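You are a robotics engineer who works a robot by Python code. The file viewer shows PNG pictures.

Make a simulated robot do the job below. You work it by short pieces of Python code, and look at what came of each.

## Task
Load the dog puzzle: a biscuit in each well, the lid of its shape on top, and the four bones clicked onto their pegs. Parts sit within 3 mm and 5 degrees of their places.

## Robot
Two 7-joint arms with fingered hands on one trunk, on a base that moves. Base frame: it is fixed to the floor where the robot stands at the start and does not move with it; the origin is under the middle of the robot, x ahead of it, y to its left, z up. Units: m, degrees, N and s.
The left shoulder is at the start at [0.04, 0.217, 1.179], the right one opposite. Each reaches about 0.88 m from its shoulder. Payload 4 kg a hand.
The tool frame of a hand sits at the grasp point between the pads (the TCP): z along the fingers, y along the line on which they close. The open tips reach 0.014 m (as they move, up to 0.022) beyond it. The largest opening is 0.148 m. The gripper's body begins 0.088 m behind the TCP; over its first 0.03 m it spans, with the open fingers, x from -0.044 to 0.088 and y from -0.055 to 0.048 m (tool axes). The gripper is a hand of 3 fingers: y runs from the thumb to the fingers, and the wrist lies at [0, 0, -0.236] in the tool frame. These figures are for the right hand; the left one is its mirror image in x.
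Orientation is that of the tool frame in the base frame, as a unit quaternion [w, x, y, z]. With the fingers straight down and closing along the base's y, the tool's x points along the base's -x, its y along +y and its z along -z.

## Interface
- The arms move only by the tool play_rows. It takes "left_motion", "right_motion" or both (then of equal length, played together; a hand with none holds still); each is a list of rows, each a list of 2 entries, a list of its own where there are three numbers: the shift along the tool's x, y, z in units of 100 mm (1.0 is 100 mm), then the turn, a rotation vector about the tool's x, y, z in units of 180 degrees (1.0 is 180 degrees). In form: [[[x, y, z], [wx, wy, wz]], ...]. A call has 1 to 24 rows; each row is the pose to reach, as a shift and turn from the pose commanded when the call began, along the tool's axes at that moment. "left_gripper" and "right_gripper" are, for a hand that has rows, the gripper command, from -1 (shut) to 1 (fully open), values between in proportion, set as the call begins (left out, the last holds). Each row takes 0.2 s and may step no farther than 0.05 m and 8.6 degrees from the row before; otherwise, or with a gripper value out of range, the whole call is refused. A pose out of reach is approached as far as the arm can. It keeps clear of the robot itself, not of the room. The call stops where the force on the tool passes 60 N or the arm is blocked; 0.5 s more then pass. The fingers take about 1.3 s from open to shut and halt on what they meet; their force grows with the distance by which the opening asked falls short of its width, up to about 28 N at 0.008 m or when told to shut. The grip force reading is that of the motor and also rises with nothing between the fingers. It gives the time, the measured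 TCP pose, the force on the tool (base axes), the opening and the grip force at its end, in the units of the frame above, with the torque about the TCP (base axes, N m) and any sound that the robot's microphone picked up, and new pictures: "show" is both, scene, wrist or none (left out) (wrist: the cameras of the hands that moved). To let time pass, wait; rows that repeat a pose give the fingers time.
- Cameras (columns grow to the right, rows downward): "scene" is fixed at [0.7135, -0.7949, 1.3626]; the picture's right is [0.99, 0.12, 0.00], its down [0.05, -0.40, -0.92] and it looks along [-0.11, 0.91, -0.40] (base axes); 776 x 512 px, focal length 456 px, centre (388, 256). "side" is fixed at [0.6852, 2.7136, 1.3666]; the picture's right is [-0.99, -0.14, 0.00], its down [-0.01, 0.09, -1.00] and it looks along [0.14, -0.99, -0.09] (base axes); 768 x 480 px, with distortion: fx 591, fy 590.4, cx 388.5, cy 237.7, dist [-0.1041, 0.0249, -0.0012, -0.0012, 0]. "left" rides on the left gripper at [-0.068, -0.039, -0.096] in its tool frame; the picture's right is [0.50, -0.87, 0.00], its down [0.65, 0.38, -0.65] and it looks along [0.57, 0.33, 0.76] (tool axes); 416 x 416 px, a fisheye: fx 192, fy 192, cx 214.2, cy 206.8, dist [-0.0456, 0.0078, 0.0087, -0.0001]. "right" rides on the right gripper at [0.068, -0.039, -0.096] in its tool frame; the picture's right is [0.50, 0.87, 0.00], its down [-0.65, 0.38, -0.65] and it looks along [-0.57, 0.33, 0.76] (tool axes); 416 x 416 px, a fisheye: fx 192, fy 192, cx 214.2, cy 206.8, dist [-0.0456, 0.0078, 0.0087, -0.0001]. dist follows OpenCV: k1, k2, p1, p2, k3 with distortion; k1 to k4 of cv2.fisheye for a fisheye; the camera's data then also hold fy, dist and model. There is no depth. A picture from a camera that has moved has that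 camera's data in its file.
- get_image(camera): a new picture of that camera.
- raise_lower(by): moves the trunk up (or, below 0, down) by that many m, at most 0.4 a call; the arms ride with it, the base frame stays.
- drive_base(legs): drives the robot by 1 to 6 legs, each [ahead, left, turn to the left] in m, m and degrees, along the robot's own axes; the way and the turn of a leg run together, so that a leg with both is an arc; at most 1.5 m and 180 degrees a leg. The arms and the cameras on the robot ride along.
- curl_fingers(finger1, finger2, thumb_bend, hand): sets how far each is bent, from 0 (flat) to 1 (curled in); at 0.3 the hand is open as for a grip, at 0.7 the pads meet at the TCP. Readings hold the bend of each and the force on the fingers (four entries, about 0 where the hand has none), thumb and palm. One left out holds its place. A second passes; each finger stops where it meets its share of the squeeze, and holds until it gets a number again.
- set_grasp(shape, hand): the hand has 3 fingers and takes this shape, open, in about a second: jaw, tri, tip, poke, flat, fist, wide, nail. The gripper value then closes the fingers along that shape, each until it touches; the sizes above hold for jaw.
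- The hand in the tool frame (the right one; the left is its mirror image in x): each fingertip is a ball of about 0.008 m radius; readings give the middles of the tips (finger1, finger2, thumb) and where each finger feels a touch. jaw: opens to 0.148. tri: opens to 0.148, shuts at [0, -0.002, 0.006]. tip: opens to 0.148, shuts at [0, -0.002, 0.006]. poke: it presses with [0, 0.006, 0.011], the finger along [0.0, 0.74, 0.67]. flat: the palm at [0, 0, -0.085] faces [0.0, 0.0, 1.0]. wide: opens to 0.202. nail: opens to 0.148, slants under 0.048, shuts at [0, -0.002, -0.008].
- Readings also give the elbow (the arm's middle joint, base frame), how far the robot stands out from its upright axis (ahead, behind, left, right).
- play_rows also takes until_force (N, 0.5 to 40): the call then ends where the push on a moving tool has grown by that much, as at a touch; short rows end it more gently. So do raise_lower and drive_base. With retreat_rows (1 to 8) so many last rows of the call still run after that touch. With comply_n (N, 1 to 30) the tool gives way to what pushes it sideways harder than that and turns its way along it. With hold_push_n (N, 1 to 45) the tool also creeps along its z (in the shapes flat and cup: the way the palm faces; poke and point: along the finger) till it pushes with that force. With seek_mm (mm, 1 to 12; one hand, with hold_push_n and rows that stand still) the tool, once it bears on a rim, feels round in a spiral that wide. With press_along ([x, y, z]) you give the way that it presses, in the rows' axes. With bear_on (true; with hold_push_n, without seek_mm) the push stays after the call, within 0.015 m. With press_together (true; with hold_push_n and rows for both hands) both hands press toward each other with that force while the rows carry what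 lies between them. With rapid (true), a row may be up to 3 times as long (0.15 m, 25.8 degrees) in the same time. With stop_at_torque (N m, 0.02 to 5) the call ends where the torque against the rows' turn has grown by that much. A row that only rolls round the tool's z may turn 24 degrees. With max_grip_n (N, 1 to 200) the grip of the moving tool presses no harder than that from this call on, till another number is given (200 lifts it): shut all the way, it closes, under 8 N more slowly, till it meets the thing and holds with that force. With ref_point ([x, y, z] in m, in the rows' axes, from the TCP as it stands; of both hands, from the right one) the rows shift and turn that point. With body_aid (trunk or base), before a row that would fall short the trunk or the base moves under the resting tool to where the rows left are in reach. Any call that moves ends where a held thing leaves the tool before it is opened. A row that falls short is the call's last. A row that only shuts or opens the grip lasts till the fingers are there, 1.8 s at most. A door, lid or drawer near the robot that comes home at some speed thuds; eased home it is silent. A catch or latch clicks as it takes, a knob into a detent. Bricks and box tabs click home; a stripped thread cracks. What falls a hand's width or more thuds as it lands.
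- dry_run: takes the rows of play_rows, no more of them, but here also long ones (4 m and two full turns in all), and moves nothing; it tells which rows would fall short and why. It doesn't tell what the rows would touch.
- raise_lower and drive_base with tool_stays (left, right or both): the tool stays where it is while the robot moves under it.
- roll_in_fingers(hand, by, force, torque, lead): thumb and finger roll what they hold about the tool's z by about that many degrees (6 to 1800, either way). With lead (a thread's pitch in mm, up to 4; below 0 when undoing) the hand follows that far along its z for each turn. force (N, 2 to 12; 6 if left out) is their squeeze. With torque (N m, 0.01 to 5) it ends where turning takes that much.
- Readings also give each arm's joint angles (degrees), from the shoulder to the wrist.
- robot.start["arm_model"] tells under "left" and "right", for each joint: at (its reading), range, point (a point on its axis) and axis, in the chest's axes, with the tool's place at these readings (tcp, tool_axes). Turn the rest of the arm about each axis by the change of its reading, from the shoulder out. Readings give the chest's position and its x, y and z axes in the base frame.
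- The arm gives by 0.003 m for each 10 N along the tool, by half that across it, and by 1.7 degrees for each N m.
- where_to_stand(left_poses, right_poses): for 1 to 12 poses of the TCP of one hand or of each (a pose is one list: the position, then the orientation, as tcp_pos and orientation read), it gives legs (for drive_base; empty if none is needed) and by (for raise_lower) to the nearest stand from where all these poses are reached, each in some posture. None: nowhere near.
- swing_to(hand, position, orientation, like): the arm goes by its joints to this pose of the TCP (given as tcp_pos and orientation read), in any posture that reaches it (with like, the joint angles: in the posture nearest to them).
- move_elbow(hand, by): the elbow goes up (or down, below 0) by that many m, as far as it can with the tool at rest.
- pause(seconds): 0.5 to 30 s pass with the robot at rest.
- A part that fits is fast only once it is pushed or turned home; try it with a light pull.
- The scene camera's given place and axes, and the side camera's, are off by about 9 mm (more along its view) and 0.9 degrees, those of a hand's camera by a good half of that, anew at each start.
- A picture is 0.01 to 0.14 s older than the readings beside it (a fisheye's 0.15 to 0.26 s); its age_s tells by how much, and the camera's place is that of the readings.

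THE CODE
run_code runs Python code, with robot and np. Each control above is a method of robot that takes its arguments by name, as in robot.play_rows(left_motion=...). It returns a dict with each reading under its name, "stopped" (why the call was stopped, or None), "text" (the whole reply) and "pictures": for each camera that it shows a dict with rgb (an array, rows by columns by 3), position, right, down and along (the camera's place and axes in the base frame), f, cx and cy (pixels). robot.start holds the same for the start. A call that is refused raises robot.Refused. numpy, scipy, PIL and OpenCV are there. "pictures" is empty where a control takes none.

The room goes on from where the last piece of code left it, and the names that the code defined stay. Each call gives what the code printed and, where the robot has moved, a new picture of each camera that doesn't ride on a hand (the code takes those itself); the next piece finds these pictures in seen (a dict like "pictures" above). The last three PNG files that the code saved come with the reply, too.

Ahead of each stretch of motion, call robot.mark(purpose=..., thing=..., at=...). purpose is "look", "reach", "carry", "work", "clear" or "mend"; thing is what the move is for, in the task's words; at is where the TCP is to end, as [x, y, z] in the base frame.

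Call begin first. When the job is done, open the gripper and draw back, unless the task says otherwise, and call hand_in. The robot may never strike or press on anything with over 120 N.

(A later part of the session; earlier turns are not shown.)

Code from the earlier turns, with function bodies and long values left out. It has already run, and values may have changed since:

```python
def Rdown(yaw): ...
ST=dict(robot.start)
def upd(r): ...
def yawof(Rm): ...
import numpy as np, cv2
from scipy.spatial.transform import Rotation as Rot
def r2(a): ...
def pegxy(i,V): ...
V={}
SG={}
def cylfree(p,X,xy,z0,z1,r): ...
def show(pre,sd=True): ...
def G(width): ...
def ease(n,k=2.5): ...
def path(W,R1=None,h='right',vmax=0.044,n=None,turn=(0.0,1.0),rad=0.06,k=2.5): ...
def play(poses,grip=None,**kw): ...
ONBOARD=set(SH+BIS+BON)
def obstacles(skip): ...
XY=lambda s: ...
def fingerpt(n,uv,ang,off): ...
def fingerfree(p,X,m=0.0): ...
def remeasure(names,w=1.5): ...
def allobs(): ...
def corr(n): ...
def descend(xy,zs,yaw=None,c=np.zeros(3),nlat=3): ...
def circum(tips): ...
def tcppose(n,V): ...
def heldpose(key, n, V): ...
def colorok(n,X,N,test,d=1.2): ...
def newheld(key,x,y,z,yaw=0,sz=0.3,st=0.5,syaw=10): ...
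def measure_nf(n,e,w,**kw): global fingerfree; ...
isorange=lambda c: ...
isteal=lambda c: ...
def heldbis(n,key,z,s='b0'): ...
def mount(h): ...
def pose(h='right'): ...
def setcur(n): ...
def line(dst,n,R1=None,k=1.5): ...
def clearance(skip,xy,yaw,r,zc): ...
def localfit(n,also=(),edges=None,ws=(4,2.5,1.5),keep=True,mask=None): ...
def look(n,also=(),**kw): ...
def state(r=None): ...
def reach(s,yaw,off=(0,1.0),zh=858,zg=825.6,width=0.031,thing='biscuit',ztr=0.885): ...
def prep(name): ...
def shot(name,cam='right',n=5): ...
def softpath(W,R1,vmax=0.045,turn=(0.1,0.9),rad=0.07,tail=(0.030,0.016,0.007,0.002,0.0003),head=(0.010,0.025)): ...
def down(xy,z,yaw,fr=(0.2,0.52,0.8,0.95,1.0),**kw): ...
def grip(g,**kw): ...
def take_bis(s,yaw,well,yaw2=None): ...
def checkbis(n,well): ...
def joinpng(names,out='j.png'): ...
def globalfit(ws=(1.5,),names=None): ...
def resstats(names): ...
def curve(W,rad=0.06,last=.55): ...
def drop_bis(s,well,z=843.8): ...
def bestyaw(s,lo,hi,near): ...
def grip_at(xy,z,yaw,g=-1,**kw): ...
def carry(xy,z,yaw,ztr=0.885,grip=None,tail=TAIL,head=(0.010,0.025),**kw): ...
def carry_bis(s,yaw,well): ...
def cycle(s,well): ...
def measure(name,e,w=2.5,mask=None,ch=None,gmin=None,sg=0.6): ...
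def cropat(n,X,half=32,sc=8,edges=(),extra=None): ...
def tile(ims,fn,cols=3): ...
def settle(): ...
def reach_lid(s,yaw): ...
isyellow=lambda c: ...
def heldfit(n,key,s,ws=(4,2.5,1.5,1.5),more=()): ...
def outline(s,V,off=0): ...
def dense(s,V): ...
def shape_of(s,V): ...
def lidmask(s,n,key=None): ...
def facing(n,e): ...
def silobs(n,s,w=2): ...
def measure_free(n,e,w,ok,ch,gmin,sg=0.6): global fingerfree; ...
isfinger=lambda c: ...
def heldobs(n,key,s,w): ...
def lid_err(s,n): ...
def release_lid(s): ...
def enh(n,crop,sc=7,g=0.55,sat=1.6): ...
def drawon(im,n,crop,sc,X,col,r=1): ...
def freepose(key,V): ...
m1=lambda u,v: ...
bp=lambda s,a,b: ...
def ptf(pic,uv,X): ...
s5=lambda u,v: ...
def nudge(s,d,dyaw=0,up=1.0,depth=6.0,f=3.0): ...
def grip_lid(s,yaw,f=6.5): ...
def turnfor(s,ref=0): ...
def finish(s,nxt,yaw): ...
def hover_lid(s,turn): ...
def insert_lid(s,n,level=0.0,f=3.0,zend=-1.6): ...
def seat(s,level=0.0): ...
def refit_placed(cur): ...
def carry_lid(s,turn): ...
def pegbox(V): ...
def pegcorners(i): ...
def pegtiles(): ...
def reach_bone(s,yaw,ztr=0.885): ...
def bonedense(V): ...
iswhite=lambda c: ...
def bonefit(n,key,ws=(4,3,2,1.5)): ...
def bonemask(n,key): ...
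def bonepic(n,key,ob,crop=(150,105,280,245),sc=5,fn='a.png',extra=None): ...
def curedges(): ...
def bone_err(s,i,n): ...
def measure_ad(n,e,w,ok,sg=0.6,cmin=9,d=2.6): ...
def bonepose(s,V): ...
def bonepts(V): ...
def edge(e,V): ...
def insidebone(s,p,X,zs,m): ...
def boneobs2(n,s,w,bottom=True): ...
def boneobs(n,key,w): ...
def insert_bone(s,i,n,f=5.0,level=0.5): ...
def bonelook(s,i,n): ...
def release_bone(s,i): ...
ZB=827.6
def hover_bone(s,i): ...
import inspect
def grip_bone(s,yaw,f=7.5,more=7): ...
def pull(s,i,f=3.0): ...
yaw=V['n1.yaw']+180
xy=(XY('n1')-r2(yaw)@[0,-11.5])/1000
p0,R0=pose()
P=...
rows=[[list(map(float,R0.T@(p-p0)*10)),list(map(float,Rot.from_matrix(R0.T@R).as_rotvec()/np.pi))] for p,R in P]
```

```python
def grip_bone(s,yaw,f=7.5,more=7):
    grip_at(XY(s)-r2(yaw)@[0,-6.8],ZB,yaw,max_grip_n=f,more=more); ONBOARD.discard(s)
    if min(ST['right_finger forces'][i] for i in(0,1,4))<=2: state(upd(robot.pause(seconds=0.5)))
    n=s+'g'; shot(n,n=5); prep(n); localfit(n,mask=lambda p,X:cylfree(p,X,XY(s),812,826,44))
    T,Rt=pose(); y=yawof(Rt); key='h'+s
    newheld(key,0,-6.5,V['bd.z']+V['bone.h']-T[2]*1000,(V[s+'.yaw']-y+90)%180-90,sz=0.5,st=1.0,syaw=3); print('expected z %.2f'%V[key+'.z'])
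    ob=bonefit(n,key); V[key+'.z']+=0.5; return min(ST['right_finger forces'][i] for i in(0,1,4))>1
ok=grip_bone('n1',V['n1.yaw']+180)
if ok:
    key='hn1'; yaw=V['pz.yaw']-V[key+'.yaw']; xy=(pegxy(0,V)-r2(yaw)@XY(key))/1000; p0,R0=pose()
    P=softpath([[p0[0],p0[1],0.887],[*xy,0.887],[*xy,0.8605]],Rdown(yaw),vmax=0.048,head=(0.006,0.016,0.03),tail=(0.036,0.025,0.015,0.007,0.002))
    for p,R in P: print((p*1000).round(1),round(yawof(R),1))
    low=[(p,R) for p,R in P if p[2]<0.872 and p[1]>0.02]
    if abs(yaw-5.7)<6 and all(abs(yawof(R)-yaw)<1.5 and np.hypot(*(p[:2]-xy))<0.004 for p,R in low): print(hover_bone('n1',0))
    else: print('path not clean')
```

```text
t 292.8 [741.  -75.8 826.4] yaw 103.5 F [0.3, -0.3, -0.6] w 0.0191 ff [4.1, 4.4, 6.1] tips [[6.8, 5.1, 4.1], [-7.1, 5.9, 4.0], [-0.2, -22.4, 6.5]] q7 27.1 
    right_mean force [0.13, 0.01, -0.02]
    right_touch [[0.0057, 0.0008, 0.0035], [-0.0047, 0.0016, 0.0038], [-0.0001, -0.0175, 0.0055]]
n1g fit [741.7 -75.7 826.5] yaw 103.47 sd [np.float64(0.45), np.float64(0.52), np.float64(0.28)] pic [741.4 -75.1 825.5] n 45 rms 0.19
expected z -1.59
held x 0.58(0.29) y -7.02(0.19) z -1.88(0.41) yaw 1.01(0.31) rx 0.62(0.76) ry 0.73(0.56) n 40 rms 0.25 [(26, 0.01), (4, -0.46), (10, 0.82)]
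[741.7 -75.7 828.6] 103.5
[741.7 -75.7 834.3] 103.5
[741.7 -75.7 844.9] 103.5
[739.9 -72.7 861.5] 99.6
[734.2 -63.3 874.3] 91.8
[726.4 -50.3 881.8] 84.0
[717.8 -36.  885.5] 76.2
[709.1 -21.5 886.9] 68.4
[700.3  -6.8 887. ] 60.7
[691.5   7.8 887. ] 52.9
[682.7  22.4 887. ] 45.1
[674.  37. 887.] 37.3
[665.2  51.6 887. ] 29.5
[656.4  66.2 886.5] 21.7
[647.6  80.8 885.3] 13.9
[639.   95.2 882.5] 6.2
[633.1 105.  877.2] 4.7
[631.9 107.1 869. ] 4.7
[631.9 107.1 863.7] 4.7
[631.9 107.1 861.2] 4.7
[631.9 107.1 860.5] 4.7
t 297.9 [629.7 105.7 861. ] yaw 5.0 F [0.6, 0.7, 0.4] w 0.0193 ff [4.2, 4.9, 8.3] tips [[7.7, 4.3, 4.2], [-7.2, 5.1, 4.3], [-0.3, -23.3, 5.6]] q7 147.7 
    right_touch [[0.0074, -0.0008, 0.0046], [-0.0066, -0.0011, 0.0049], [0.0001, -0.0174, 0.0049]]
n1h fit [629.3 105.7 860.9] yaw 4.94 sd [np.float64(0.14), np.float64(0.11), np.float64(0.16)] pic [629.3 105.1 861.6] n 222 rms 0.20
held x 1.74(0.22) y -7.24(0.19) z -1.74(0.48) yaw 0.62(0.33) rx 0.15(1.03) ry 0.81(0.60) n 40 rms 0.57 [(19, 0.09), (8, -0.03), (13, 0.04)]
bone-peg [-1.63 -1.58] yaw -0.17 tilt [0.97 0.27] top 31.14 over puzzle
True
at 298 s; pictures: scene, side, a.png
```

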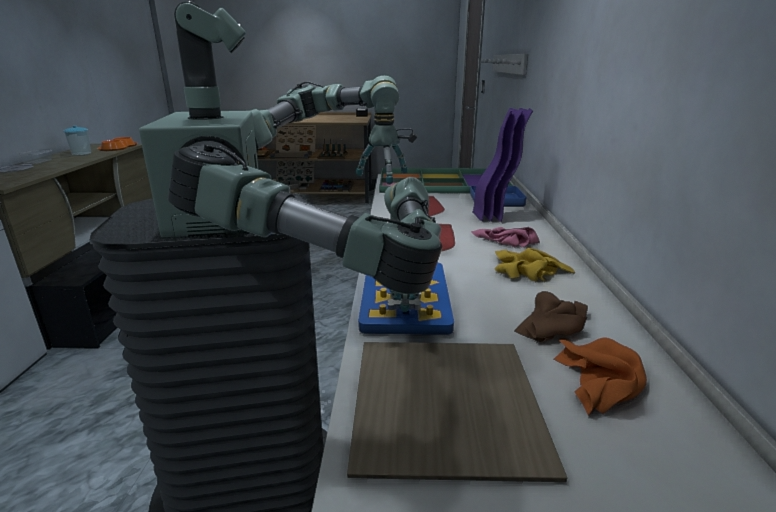

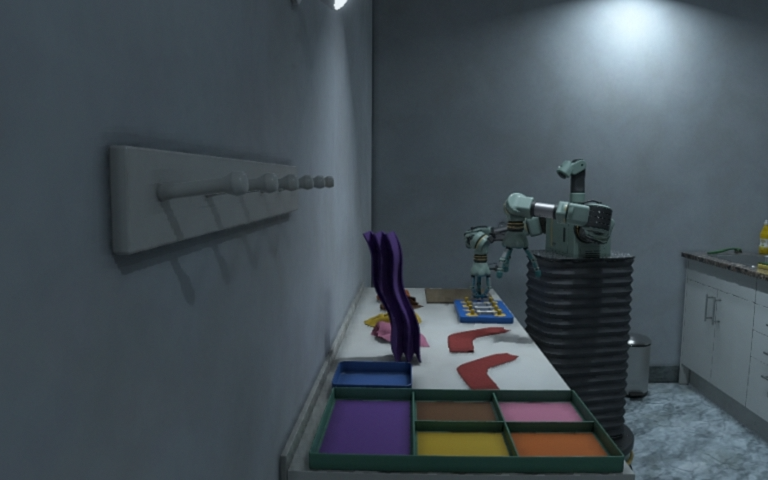

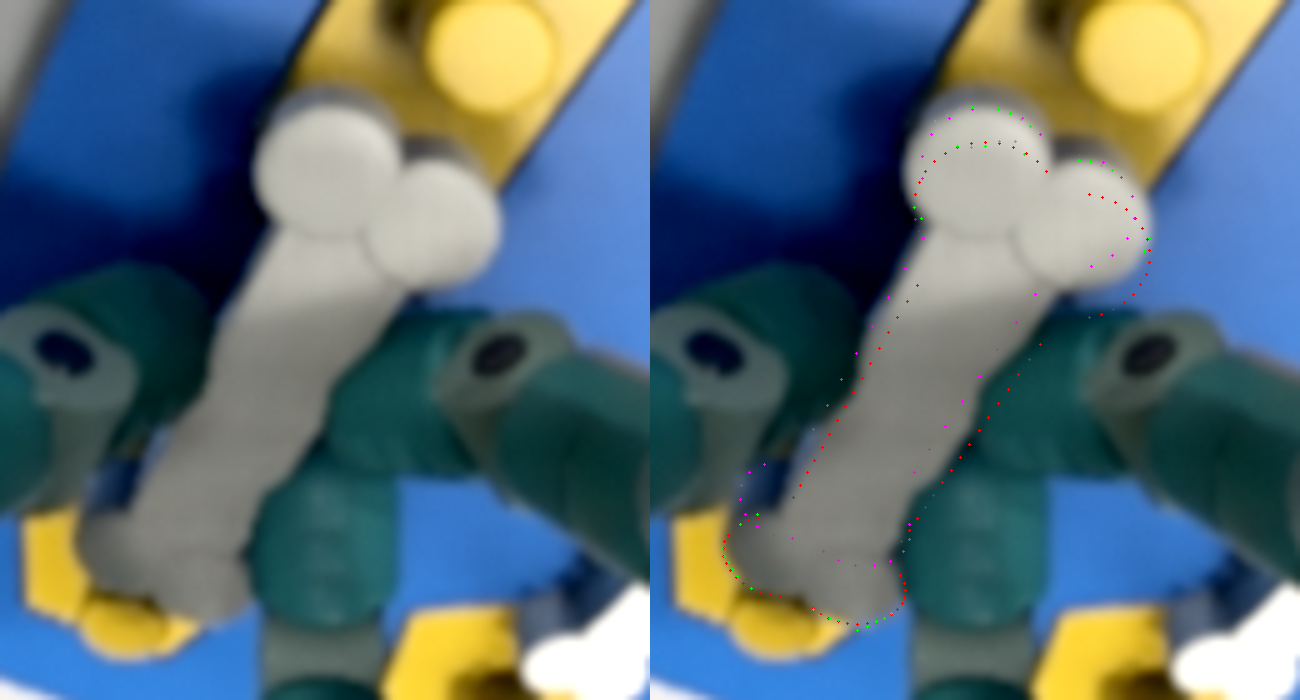

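```python
key='hn1'; n='n1h'
base={k:V[k] for k in V if k.startswith(key+'.')}; print({k:SG[k] for k in base})
res=[]
for ry in (-9,-6,-3,3,6,9):
    for k in base: V[k]=base[k]
    V[key+'.ry']=ry; V[key+'.x']=1.0; V[key+'.z']=-1.8
    SG[key+'.ry']=(0,10); SG[key+'.rx']=(0,3); SG[key+'.z']=(-1.8,1.5)
    print('start',ry); ob=bonefit(n,key,ws=(4,3,2,1.5,1.5)); res.append({k:V[k] for k in base})
```

```text
{'hn1.x': (0.0, 3), 'hn1.y': (-6.5, 3), 'hn1.z': (np.float64(-1.3796986317505), 0.6), 'hn1.yaw': (0.21805002584136446, 3), 'hn1.rx': (0, 1.5), 'hn1.ry': (0, 1.5)}
start -9
held x -1.35(0.18) y -8.93(0.17) z -0.37(0.39) yaw 2.17(0.26) rx 2.23(1.15) ry -1.04(0.44) n 51 rms 0.28 [(31, -0.03), (11, -0.08), (9, 0.28)]
start -6
held x 2.08(0.27) y -7.21(0.24) z -3.52(0.67) yaw 0.70(0.33) rx 0.84(1.35) ry -1.43(0.86) n 38 rms 0.44 [(23, -0.01), (5, 0.42), (10, 0.39)]
start -3
held x 2.15(0.27) y -7.23(0.24) z -3.56(0.67) yaw 0.76(0.33) rx 0.89(1.35) ry -1.37(0.86) n 38 rms 0.43 [(22, 0.06), (6, 0.54), (10, 0.3)]
start 3
held x 2.01(0.26) y -7.32(0.23) z -2.45(0.69) yaw 0.78(0.32) rx 0.82(1.24) ry 0.34(0.82) n 43 rms 0.41 [(23, -0.03), (7, -0.01), (13, -0.03)]
start 6
held x 2.00(0.29) y -7.18(0.23) z -2.29(0.77) yaw 0.50(0.33) rx 0.73(1.23) ry 0.57(0.90) n 42 rms 0.54 [(21, -0.0), (8, -0.01), (13, -0.21)]
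start 9
held x 2.09(0.30) y -7.90(0.26) z -2.24(0.90) yaw 0.50(0.42) rx 0.51(1.64) ry 2.92(0.98) n 31 rms 0.40 [(9, -0.06), (7, -0.28), (15, -0.01)]
at 298 s; pictures: none, as the robot has not moved
```

```python
for x0 in (-3,-2,-1):
  for ry in (-4,0,4):
    for k in base: V[k]=res[0][k]
    V[key+'.x']=x0; V[key+'.ry']=ry
    print('start',x0,ry,end=' '); ob=bonefit(n,key,ws=(4,3,2,1.5,1.5))
for k in base: V[k]=res[0][k]
ob=bonefit(n,key,ws=(2,1.5,1.5)); bone_err('n1',0,n); bonepic(n,key,ob,extra=edge(('bb',(key,n)),V)[0][::2])
```

```text
start -3 -4 held x -1.33(0.18) y -8.99(0.16) z -0.40(0.39) yaw 2.06(0.24) rx 2.47(1.10) ry -1.07(0.44) n 55 rms 0.28 [(34, -0.02), (12, -0.13), (9, 0.23)]
start -3 0 held x -1.33(0.18) y -9.00(0.16) z -0.40(0.39) yaw 2.06(0.24) rx 2.48(1.10) ry -1.07(0.44) n 55 rms 0.28 [(34, -0.03), (12, -0.13), (9, 0.22)]
start -3 4 held x -1.33(0.18) y -8.99(0.16) z -0.40(0.39) yaw 2.06(0.24) rx 2.47(1.10) ry -1.07(0.44) n 55 rms 0.28 [(34, -0.03), (12, -0.13), (9, 0.23)]
start -2 -4 held x -1.34(0.18) y -8.99(0.17) z -0.38(0.39) yaw 2.06(0.25) rx 2.35(1.12) ry -1.09(0.45) n 54 rms 0.28 [(33, -0.02), (12, -0.15), (9, 0.24)]
start -2 0 held x -1.33(0.18) y -9.00(0.16) z -0.40(0.39) yaw 2.06(0.24) rx 2.48(1.10) ry -1.07(0.44) n 55 rms 0.28 [(34, -0.03), (12, -0.13), (9, 0.22)]
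start -2 4 held x -1.33(0.18) y -9.00(0.16) z -0.40(0.39) yaw 2.06(0.24) rx 2.47(1.10) ry -1.07(0.44) n 55 rms 0.28 [(34, -0.03), (12, -0.13), (9, 0.22)]
start -1 -4 held x -1.34(0.18) y -8.97(0.17) z -0.37(0.39) yaw 2.09(0.25) rx 2.23(1.13) ry -1.09(0.44) n 53 rms 0.28 [(33, -0.01), (11, -0.04), (9, 0.24)]
start -1 0 held x -1.33(0.18) y -9.00(0.16) z -0.40(0.39) yaw 2.06(0.24) rx 2.48(1.10) ry -1.07(0.44) n 55 rms 0.28 [(34, -0.03), (12, -0.13), (9, 0.22)]
start -1 4 held x -1.33(0.18) y -9.00(0.16) z -0.40(0.39) yaw 2.06(0.24) rx 2.48(1.10) ry -1.07(0.44) n 55 rms 0.28 [(34, -0.03), (12, -0.13), (9, 0.22)]
held x -1.34(0.18) y -8.99(0.17) z -0.38(0.39) yaw 2.06(0.25) rx 2.35(1.12) ry -1.09(0.45) n 54 rms 0.28 [(33, -0.02), (12, -0.15), (9, 0.24)]
bone-peg [-4.13 -3.02] yaw 1.24 tilt [-0.74 -2.08] top 32.52 over puzzle
at 298 s; pictures: a.png
```

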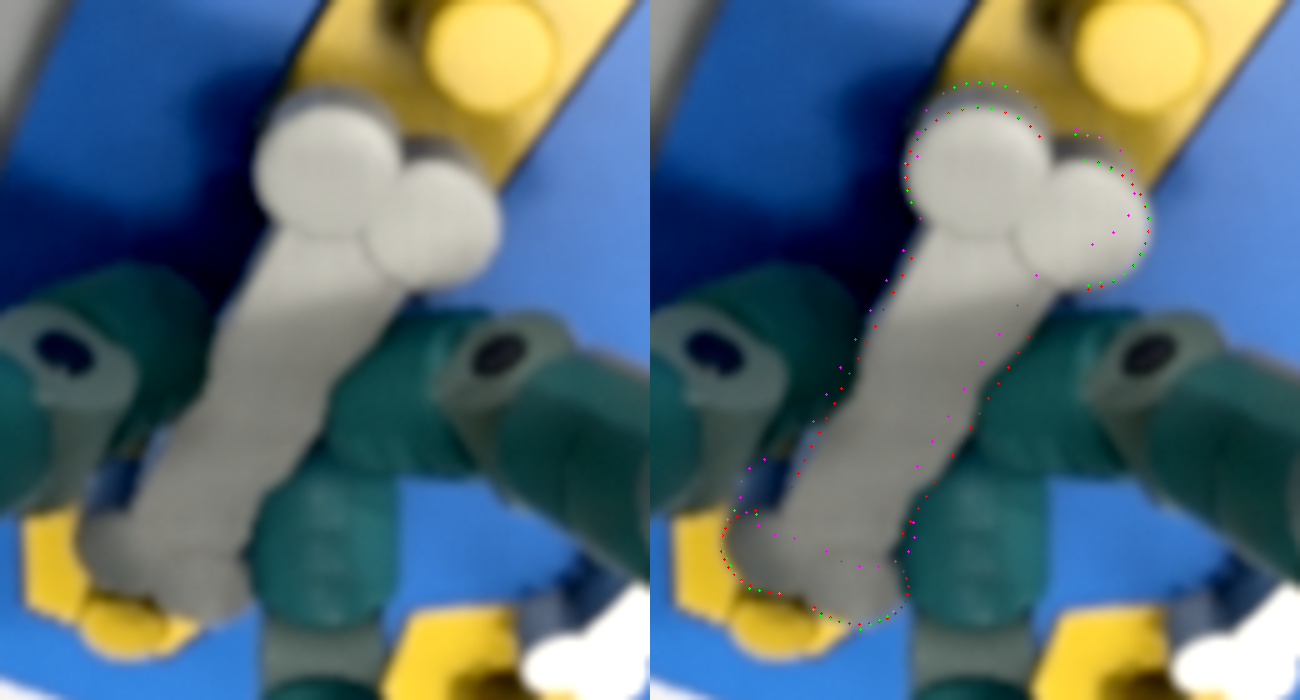

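```python
s,i='n1',0
SG[key+'.ry']=(0,2); SG[key+'.rx']=(0,1.5); SG[key+'.z']=(-0.8,0.8); ob=bonefit(n,key,ws=(1.5,1.5))
p0,R0=pose(); robot.mark(purpose='carry',thing='bone',at=[float(p0[0])+0.004,float(p0[1])+0.003,0.844])
r=insert_bone(s,i,s+'h'); bonelook(s,i,s+'i')
```

```text
held x -1.36(0.17) y -8.93(0.15) z -0.31(0.35) yaw 2.09(0.25) rx 1.35(0.91) ry -1.08(0.41) n 55 rms 0.32 [(33, -0.02), (12, -0.12), (10, 0.28)]
bone-peg [-4.15 -3.2 ] yaw 1.28 tilt [-0.81 -1.09] top 32.59 over puzzle
t 301.5 [633.9 108.6 842.3] yaw 3.4 F [-2.1, -0.5, 2.2] w 0.0198 ff [4.9, 5.2, 9.5] tips [[7.9, 3.7, 4.1], [-6.5, 4.4, 4.1], [0.2, -21.8, 5.4]] q7 148.0 STOP stopped in row 12 (right hand): the force on the tool changed by as much as was asked; the commanded pose now lies on the row's line, as far along as the tool got
    right_touch [[0.0076, -0.0014, 0.0039], [-0.0053, 0.0001, 0.0044], [0.0004, -0.0169, 0.0047]]
    heard snap
n1i fit [633.9 108.9 842.4] yaw 3.51 sd [np.float64(0.11), np.float64(0.09), np.float64(0.13)] pic [634.4 108.4 843.3] n 182 rms 0.24
held x -1.73(0.18) y -8.79(0.17) z 0.80(0.38) yaw 2.09(0.26) rx 0.60(0.84) ry -0.29(0.39) n 52 rms 0.13 [(33, -0.03), (13, -0.0), (6, 0.14)]
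bone-peg [-0.28 -0.12] yaw -0.13 tilt [0.09 0.09] top 15.25 over puzzle
at 302 s; pictures: scene, side, a.png
```

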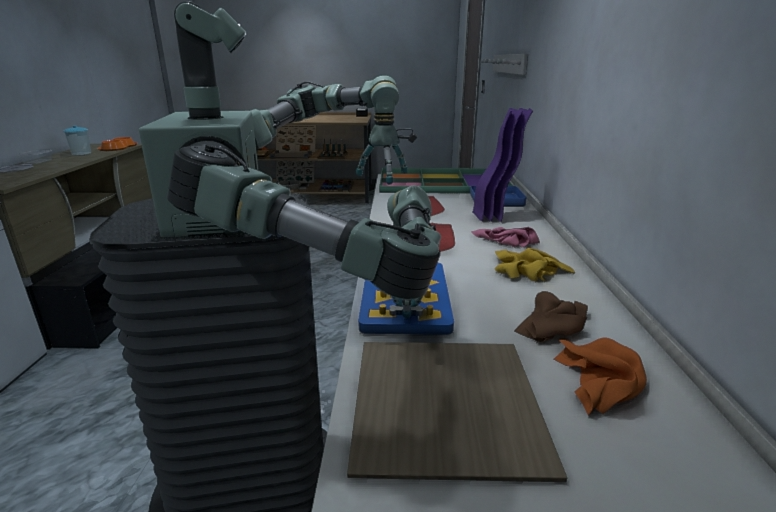

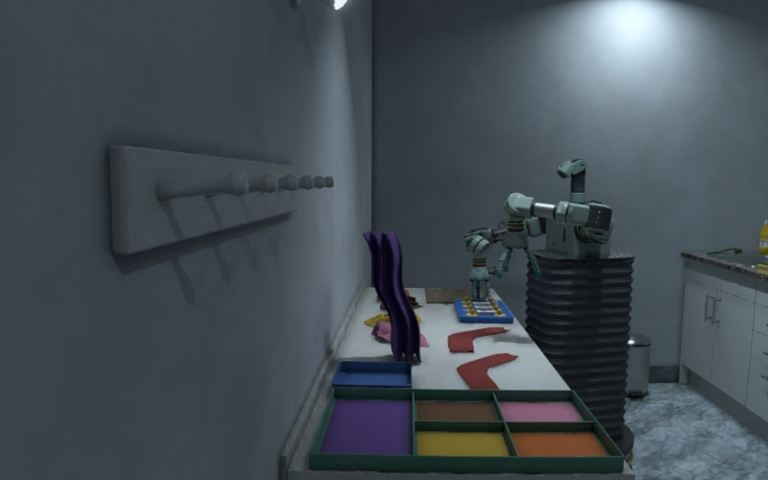

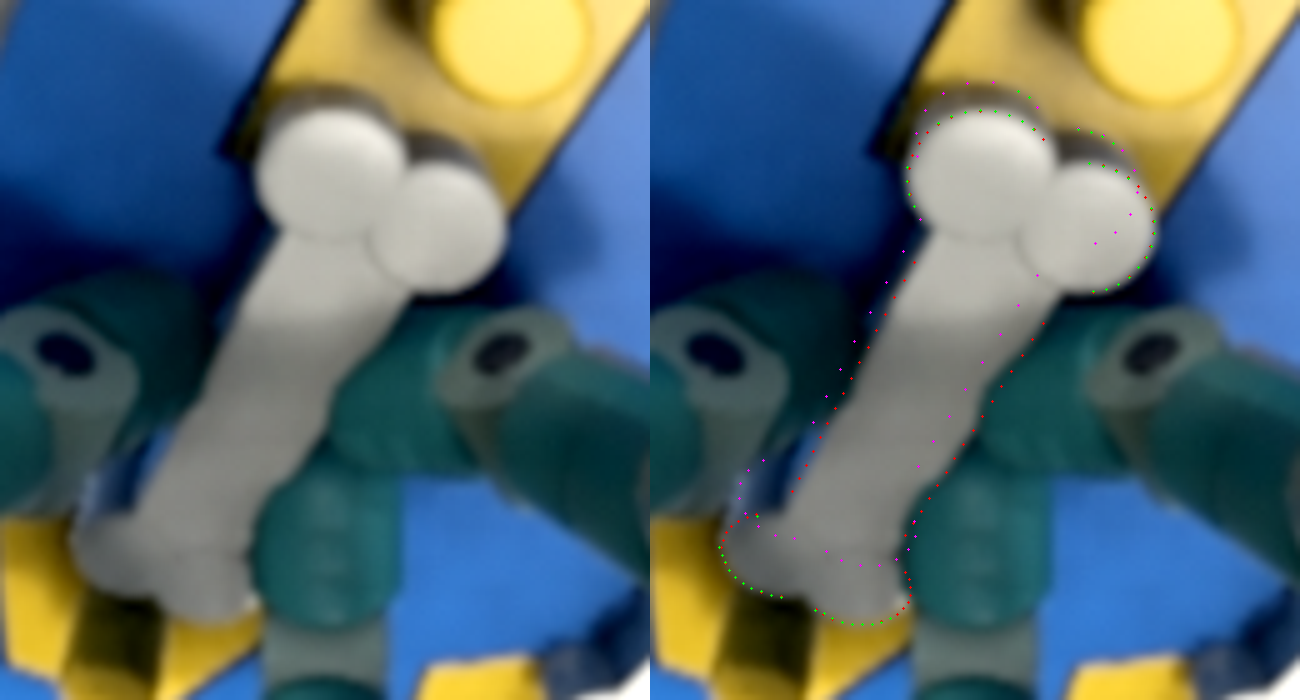

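```python
r=pull('n1',0,4.0)
```

```text
t 303.5 [633.7 108.4 842.8] yaw 3.7 F [0.6, -0.2, -1.3] w 0.0199 ff [4.5, 4.7, 8.3] tips [[9.0, 5.0, 3.8], [-6.5, 4.4, 4.1], [0.2, -21.8, 5.4]] q7 148.2 STOP stopped in row 7 (right hand): the force on the tool changed by as much as was asked; the commanded pose now lies on the row's line, as far along as the tool got
    right_touch [[0.0082, -0.001, 0.0044], [-0.0065, -0.0007, 0.0037], [0.0001, -0.0168, 0.0048]]
n1p fit [633.8 108.7 843.2] yaw 3.54 sd [np.float64(0.12), np.float64(0.09), np.float64(0.13)] pic [634.7 108.7 843.7] n 192 rms 0.24
held x -1.62(0.18) y -8.57(0.17) z 0.02(0.39) yaw 2.23(0.26) rx 0.61(0.86) ry -0.19(0.39) n 52 rms 0.14 [(33, -0.01), (13, 0.06), (6, 0.19)]
bone-peg [-0.31 -0.03] yaw 0.05 tilt [ 0.06 -0.14] top 15.27 over puzzle
at 304 s; pictures: scene, side, a.png
```

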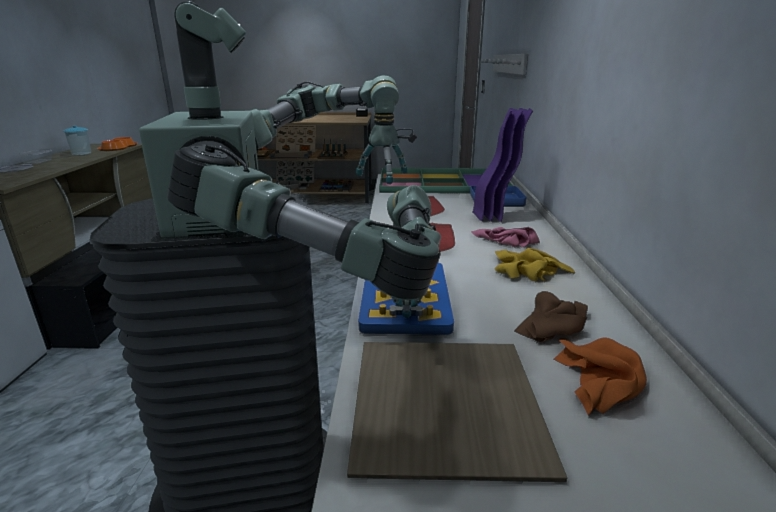

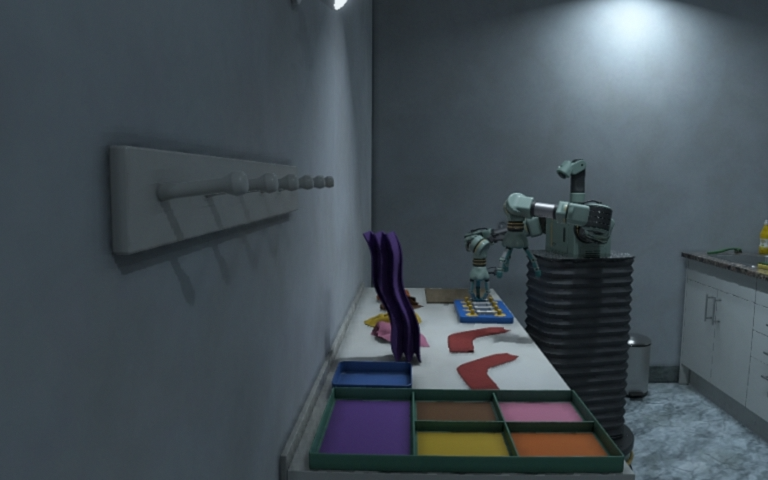

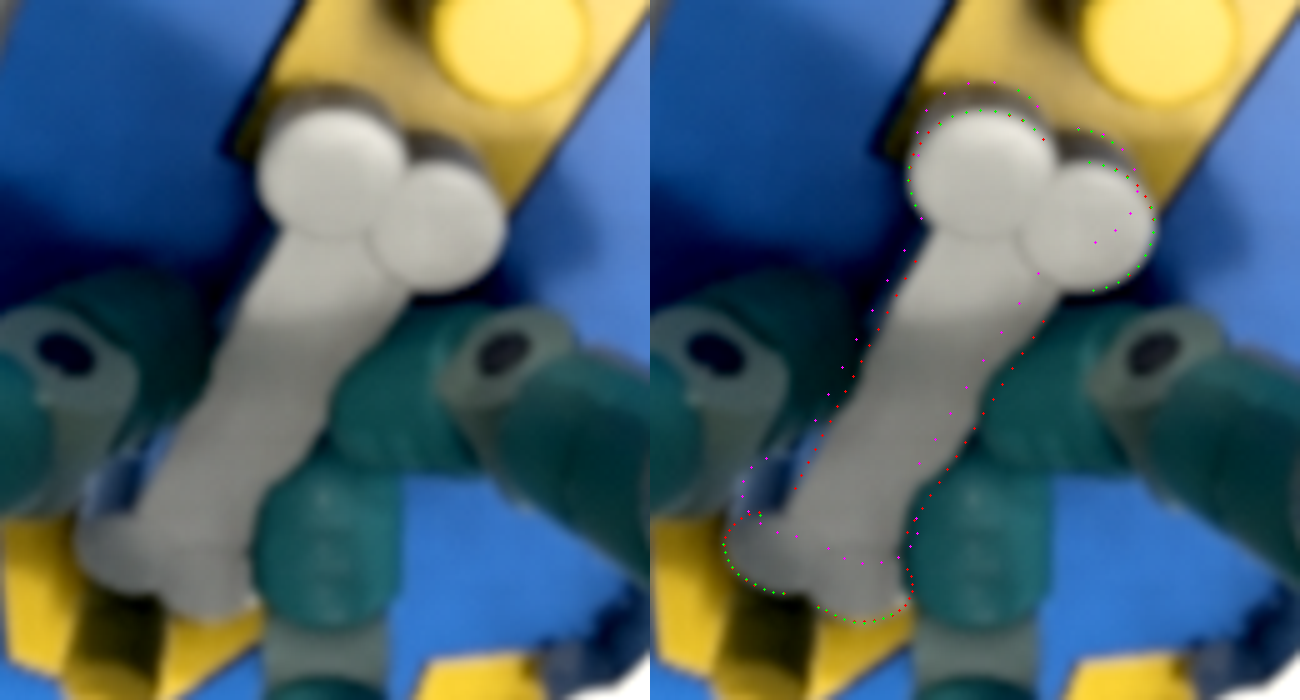

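```python
release_bone('n1',0)
p0,R0=pose(); dst=[0.56,0.03,1.01]
P=softpath([[p0[0],p0[1],0.92],dst],R0,vmax=0.045,head=(0.012,0.028),tail=(0.03,0.015,0.005))
rows=[[list(map(float,R0.T@(p-p0)*10)),list(map(float,Rot.from_matrix(R0.T@R).as_rotvec()/np.pi))] for p,R in P]
t=robot.dry_run(right_motion=rows)['text']; print(t)
if 'every row is in reach' in t:
    robot.mark(purpose='clear',thing='dog puzzle',at=dst)
    r=play(P,1.0); settle()
    ims=[robot.get_image(camera='right')['pictures']['right']['rgb'].astype(float) for _ in range(6)]
    from PIL import Image
    im=np.mean(ims,0).astype(np.uint8); Image.fromarray(im).resize((1248,1248),Image.BICUBIC).save('a.png')
    ims=[robot.get_image(camera='scene')['pictures']['scene']['rgb'].astype(float) for _ in range(6)]
    im=np.mean(ims,0).astype(np.uint8); Image.fromarray(im[240:350,335:480]).resize((1160,880),Image.BICUBIC).save('c.png')
```

```text
t 304.7 [632.9 111.3 843.4] yaw 3.7 F [-0.5, -0.3, -0.3] w 0.055 ff [0.0, 0.1, 0.0] tips [[29.3, 17.3, 6.5], [-28.8, 16.9, 6.4], [0.2, -37.2, 5.8]] q7 148.3 
    right_mean force [0.13, -0.29, -0.17]
n1r fit [633.3 111.1 844.1] yaw 3.58 sd [np.float64(0.11), np.float64(0.08), np.float64(0.12)] pic [633.1 112.  845.1] n 212 rms 0.24
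pb0.x -0.31(0.17)  pb0.y -0.04(0.12)  pb0.z 15.14(0.36)  pb0.yaw -0.33(0.18)  pb0.rx 0.37(0.70)  pb0.ry 0.03(0.36)
every row is in reach
right fingertips at the last pose, as now bent (base frame): [[0.531, 0.045, 1.004], [0.588, 0.049, 1.004], [0.563, -0.007, 1.005]]
t 306.8 [ 560.3   29.4 1011. ] yaw 3.7 F [0.8, 0.2, 0.7] w 0.1478 ff [0.1, 0.0, 0.0] tips [[71.2, 41.0, 6.5], [-71.1, 40.4, 5.3], [0.6, -81.4, 6.0]] q7 154.2
at 307 s; pictures: scene, side, b.png, a.png, c.png
```

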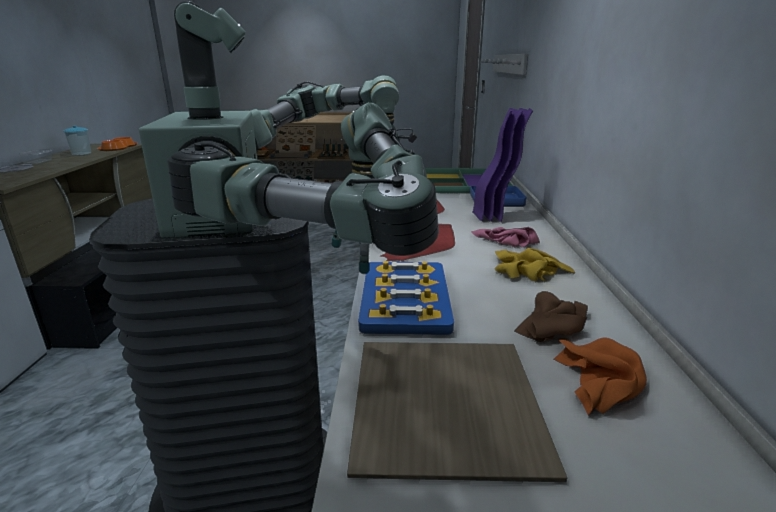

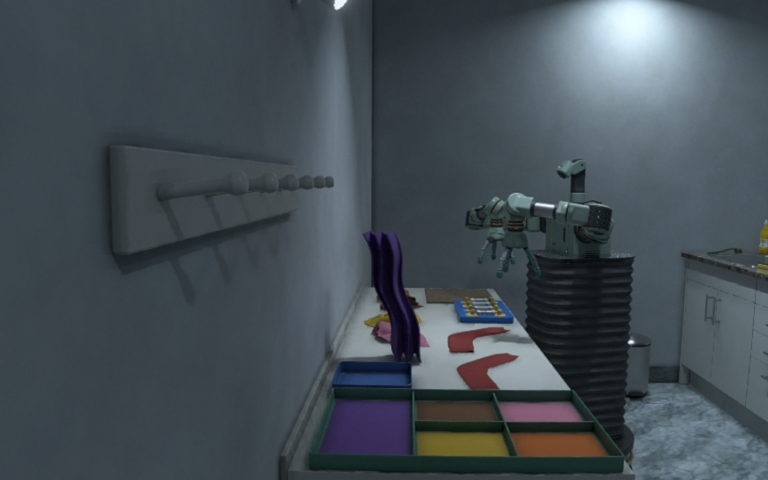

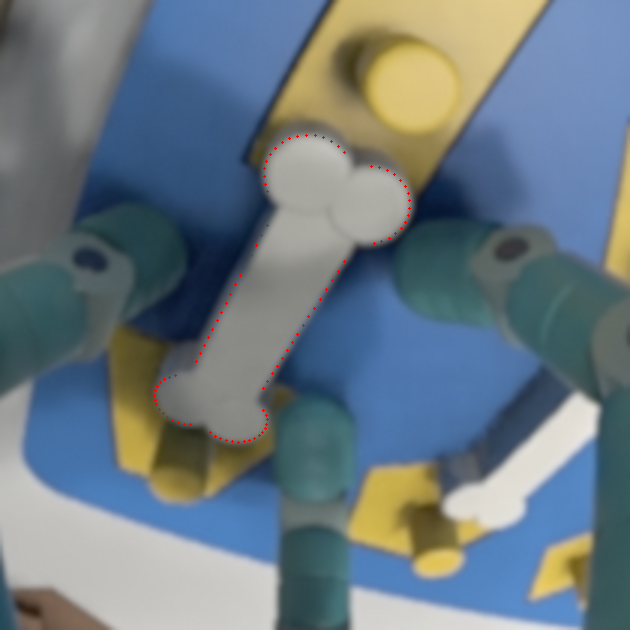

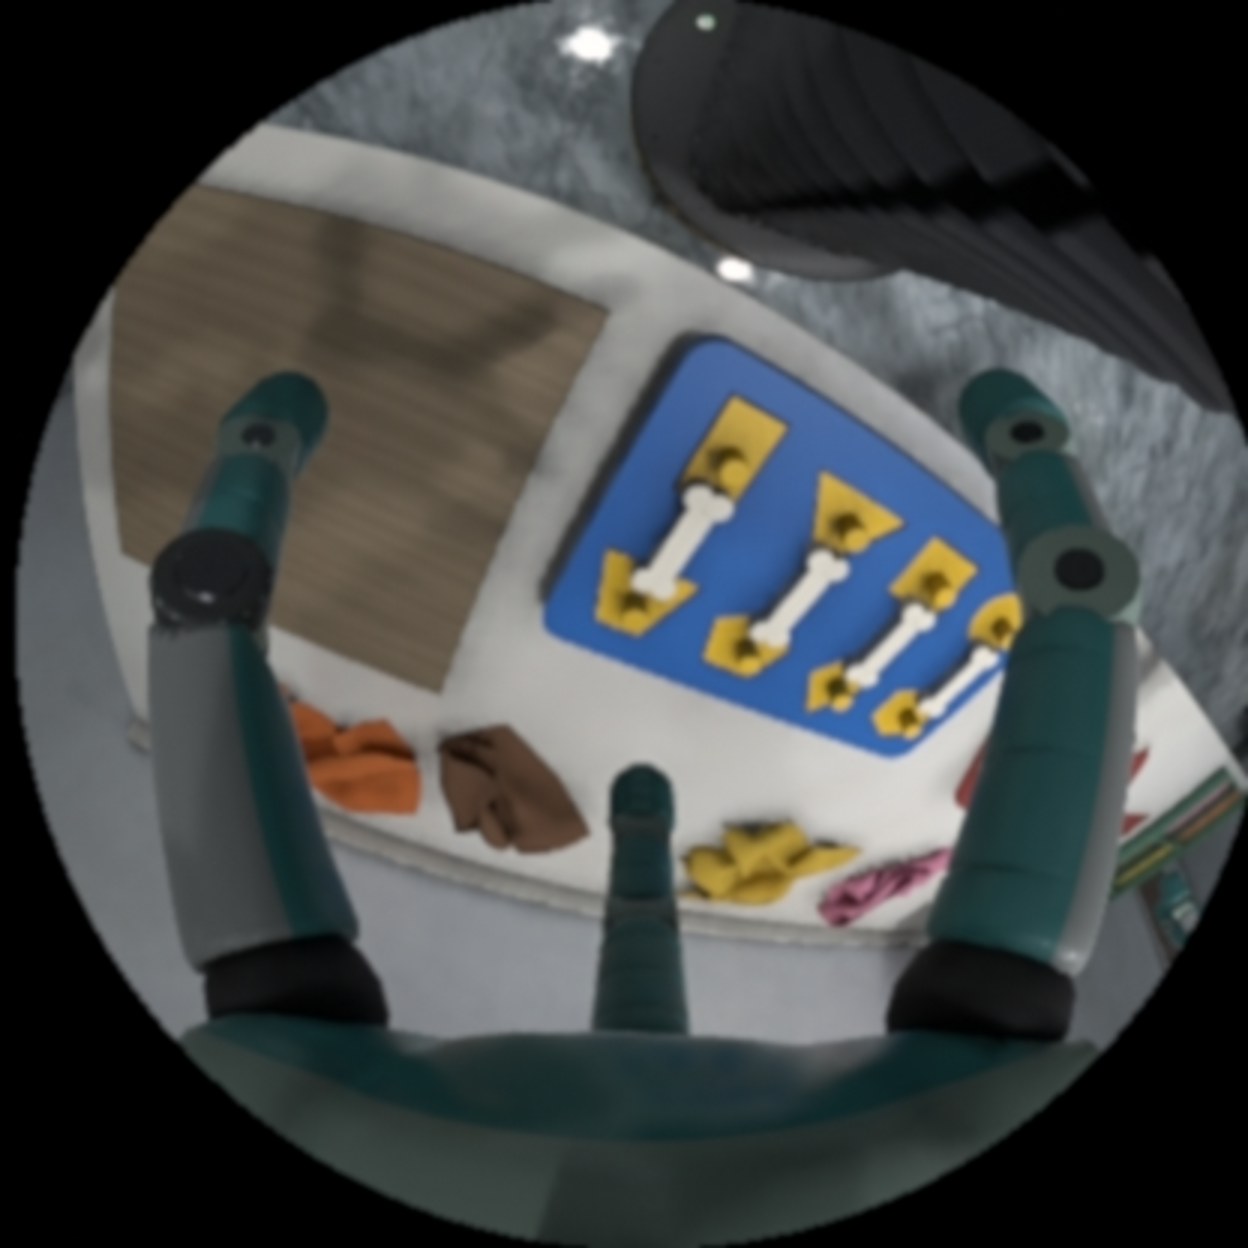

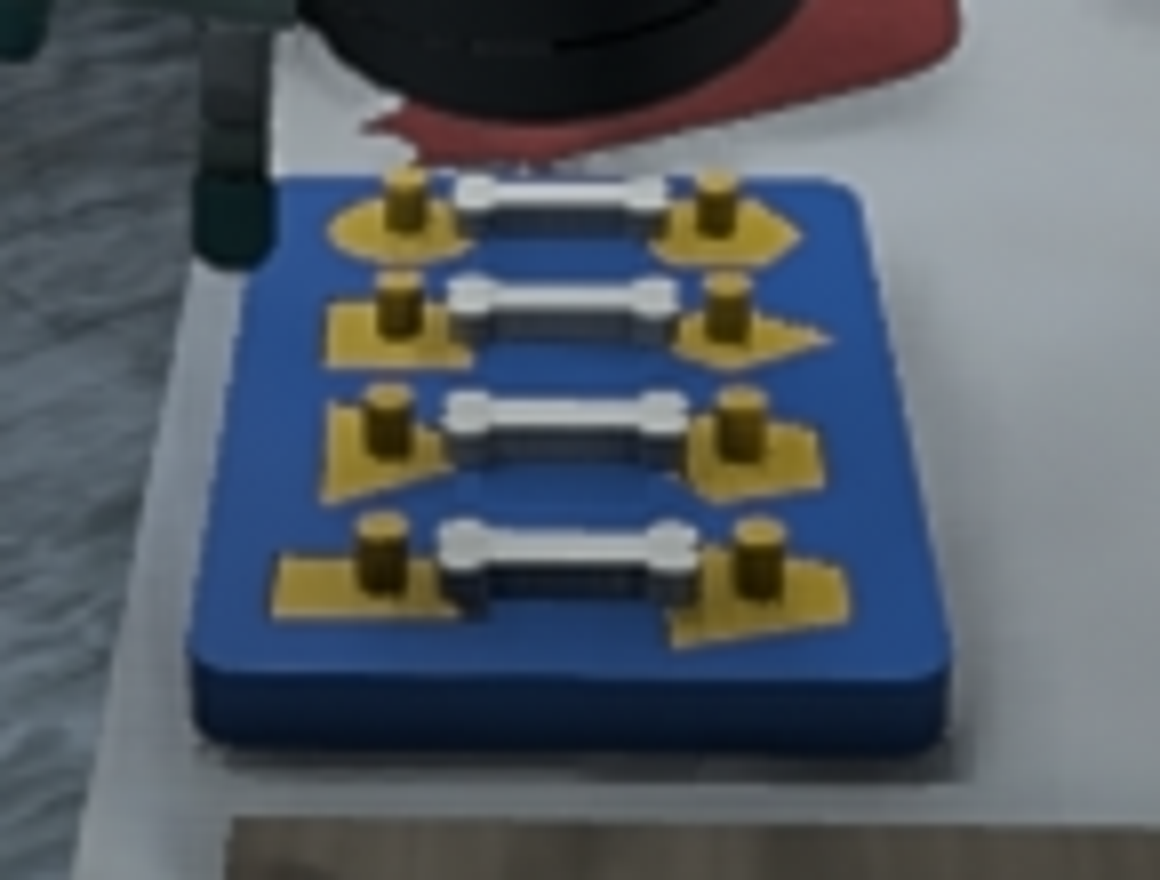

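```python
from PIL import Image
out=[]
for c,(x0,y0,x1,y1) in (('scene',(320,90,680,500)),('side',(270,210,650,480))):
    a=robot.start['pictures'][c]['rgb']; b=robot.get_image(camera=c)['pictures'][c]['rgb']
    d=np.clip(np.abs(a.astype(int)-b.astype(int))*4,0,255).astype(np.uint8)
    out.append(np.concatenate([x[y0:y1,x0:x1] for x in (a,b,d)],1))
for o,f in zip(out,('a.png','b.png')):
    Image.fromarray(o).resize((int(o.shape[1]*1.5),int(o.shape[0]*1.5)),Image.BICUBIC).save(f)
for i in range(4): show(['pb%d'%i])
```

```text
pb0.x -0.31(0.17)  pb0.y -0.04(0.12)  pb0.z 15.14(0.36)  pb0.yaw -0.33(0.18)  pb0.rx 0.37(0.70)  pb0.ry 0.03(0.36)
pb1.x -0.43(0.20)  pb1.y 0.23(0.15)  pb1.z 15.10(0.41)  pb1.yaw -0.11(0.22)  pb1.rx -0.34(0.70)  pb1.ry -0.11(0.42)
pb2.x -0.33(0.21)  pb2.y 0.32(0.15)  pb2.z 15.01(0.43)  pb2.yaw 0.03(0.21)  pb2.rx -0.01(0.70)  pb2.ry -0.04(0.44)
pb3.x -0.47(0.23)  pb3.y 0.27(0.15)  pb3.z 15.27(0.44)  pb3.yaw 0.03(0.21)  pb3.rx -0.30(0.73)  pb3.ry 0.17(0.43)
at 307 s; pictures: a.png, b.png
```

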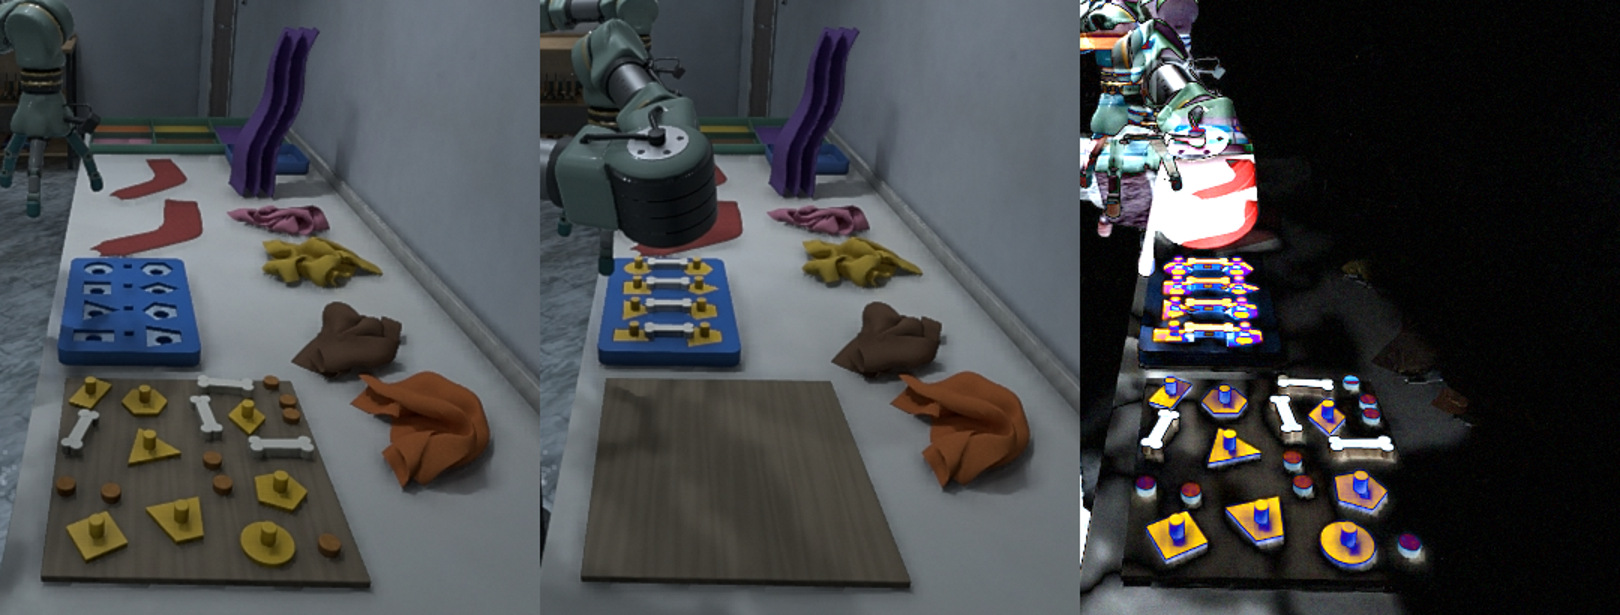

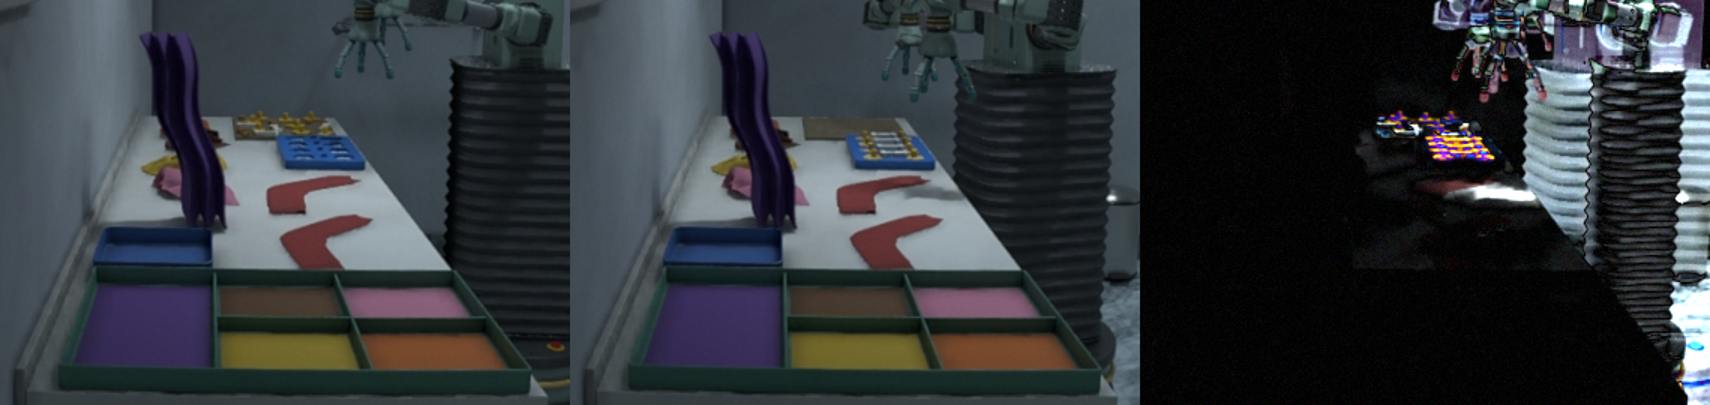

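Request:
hand_in()

```text
Handed in.
```

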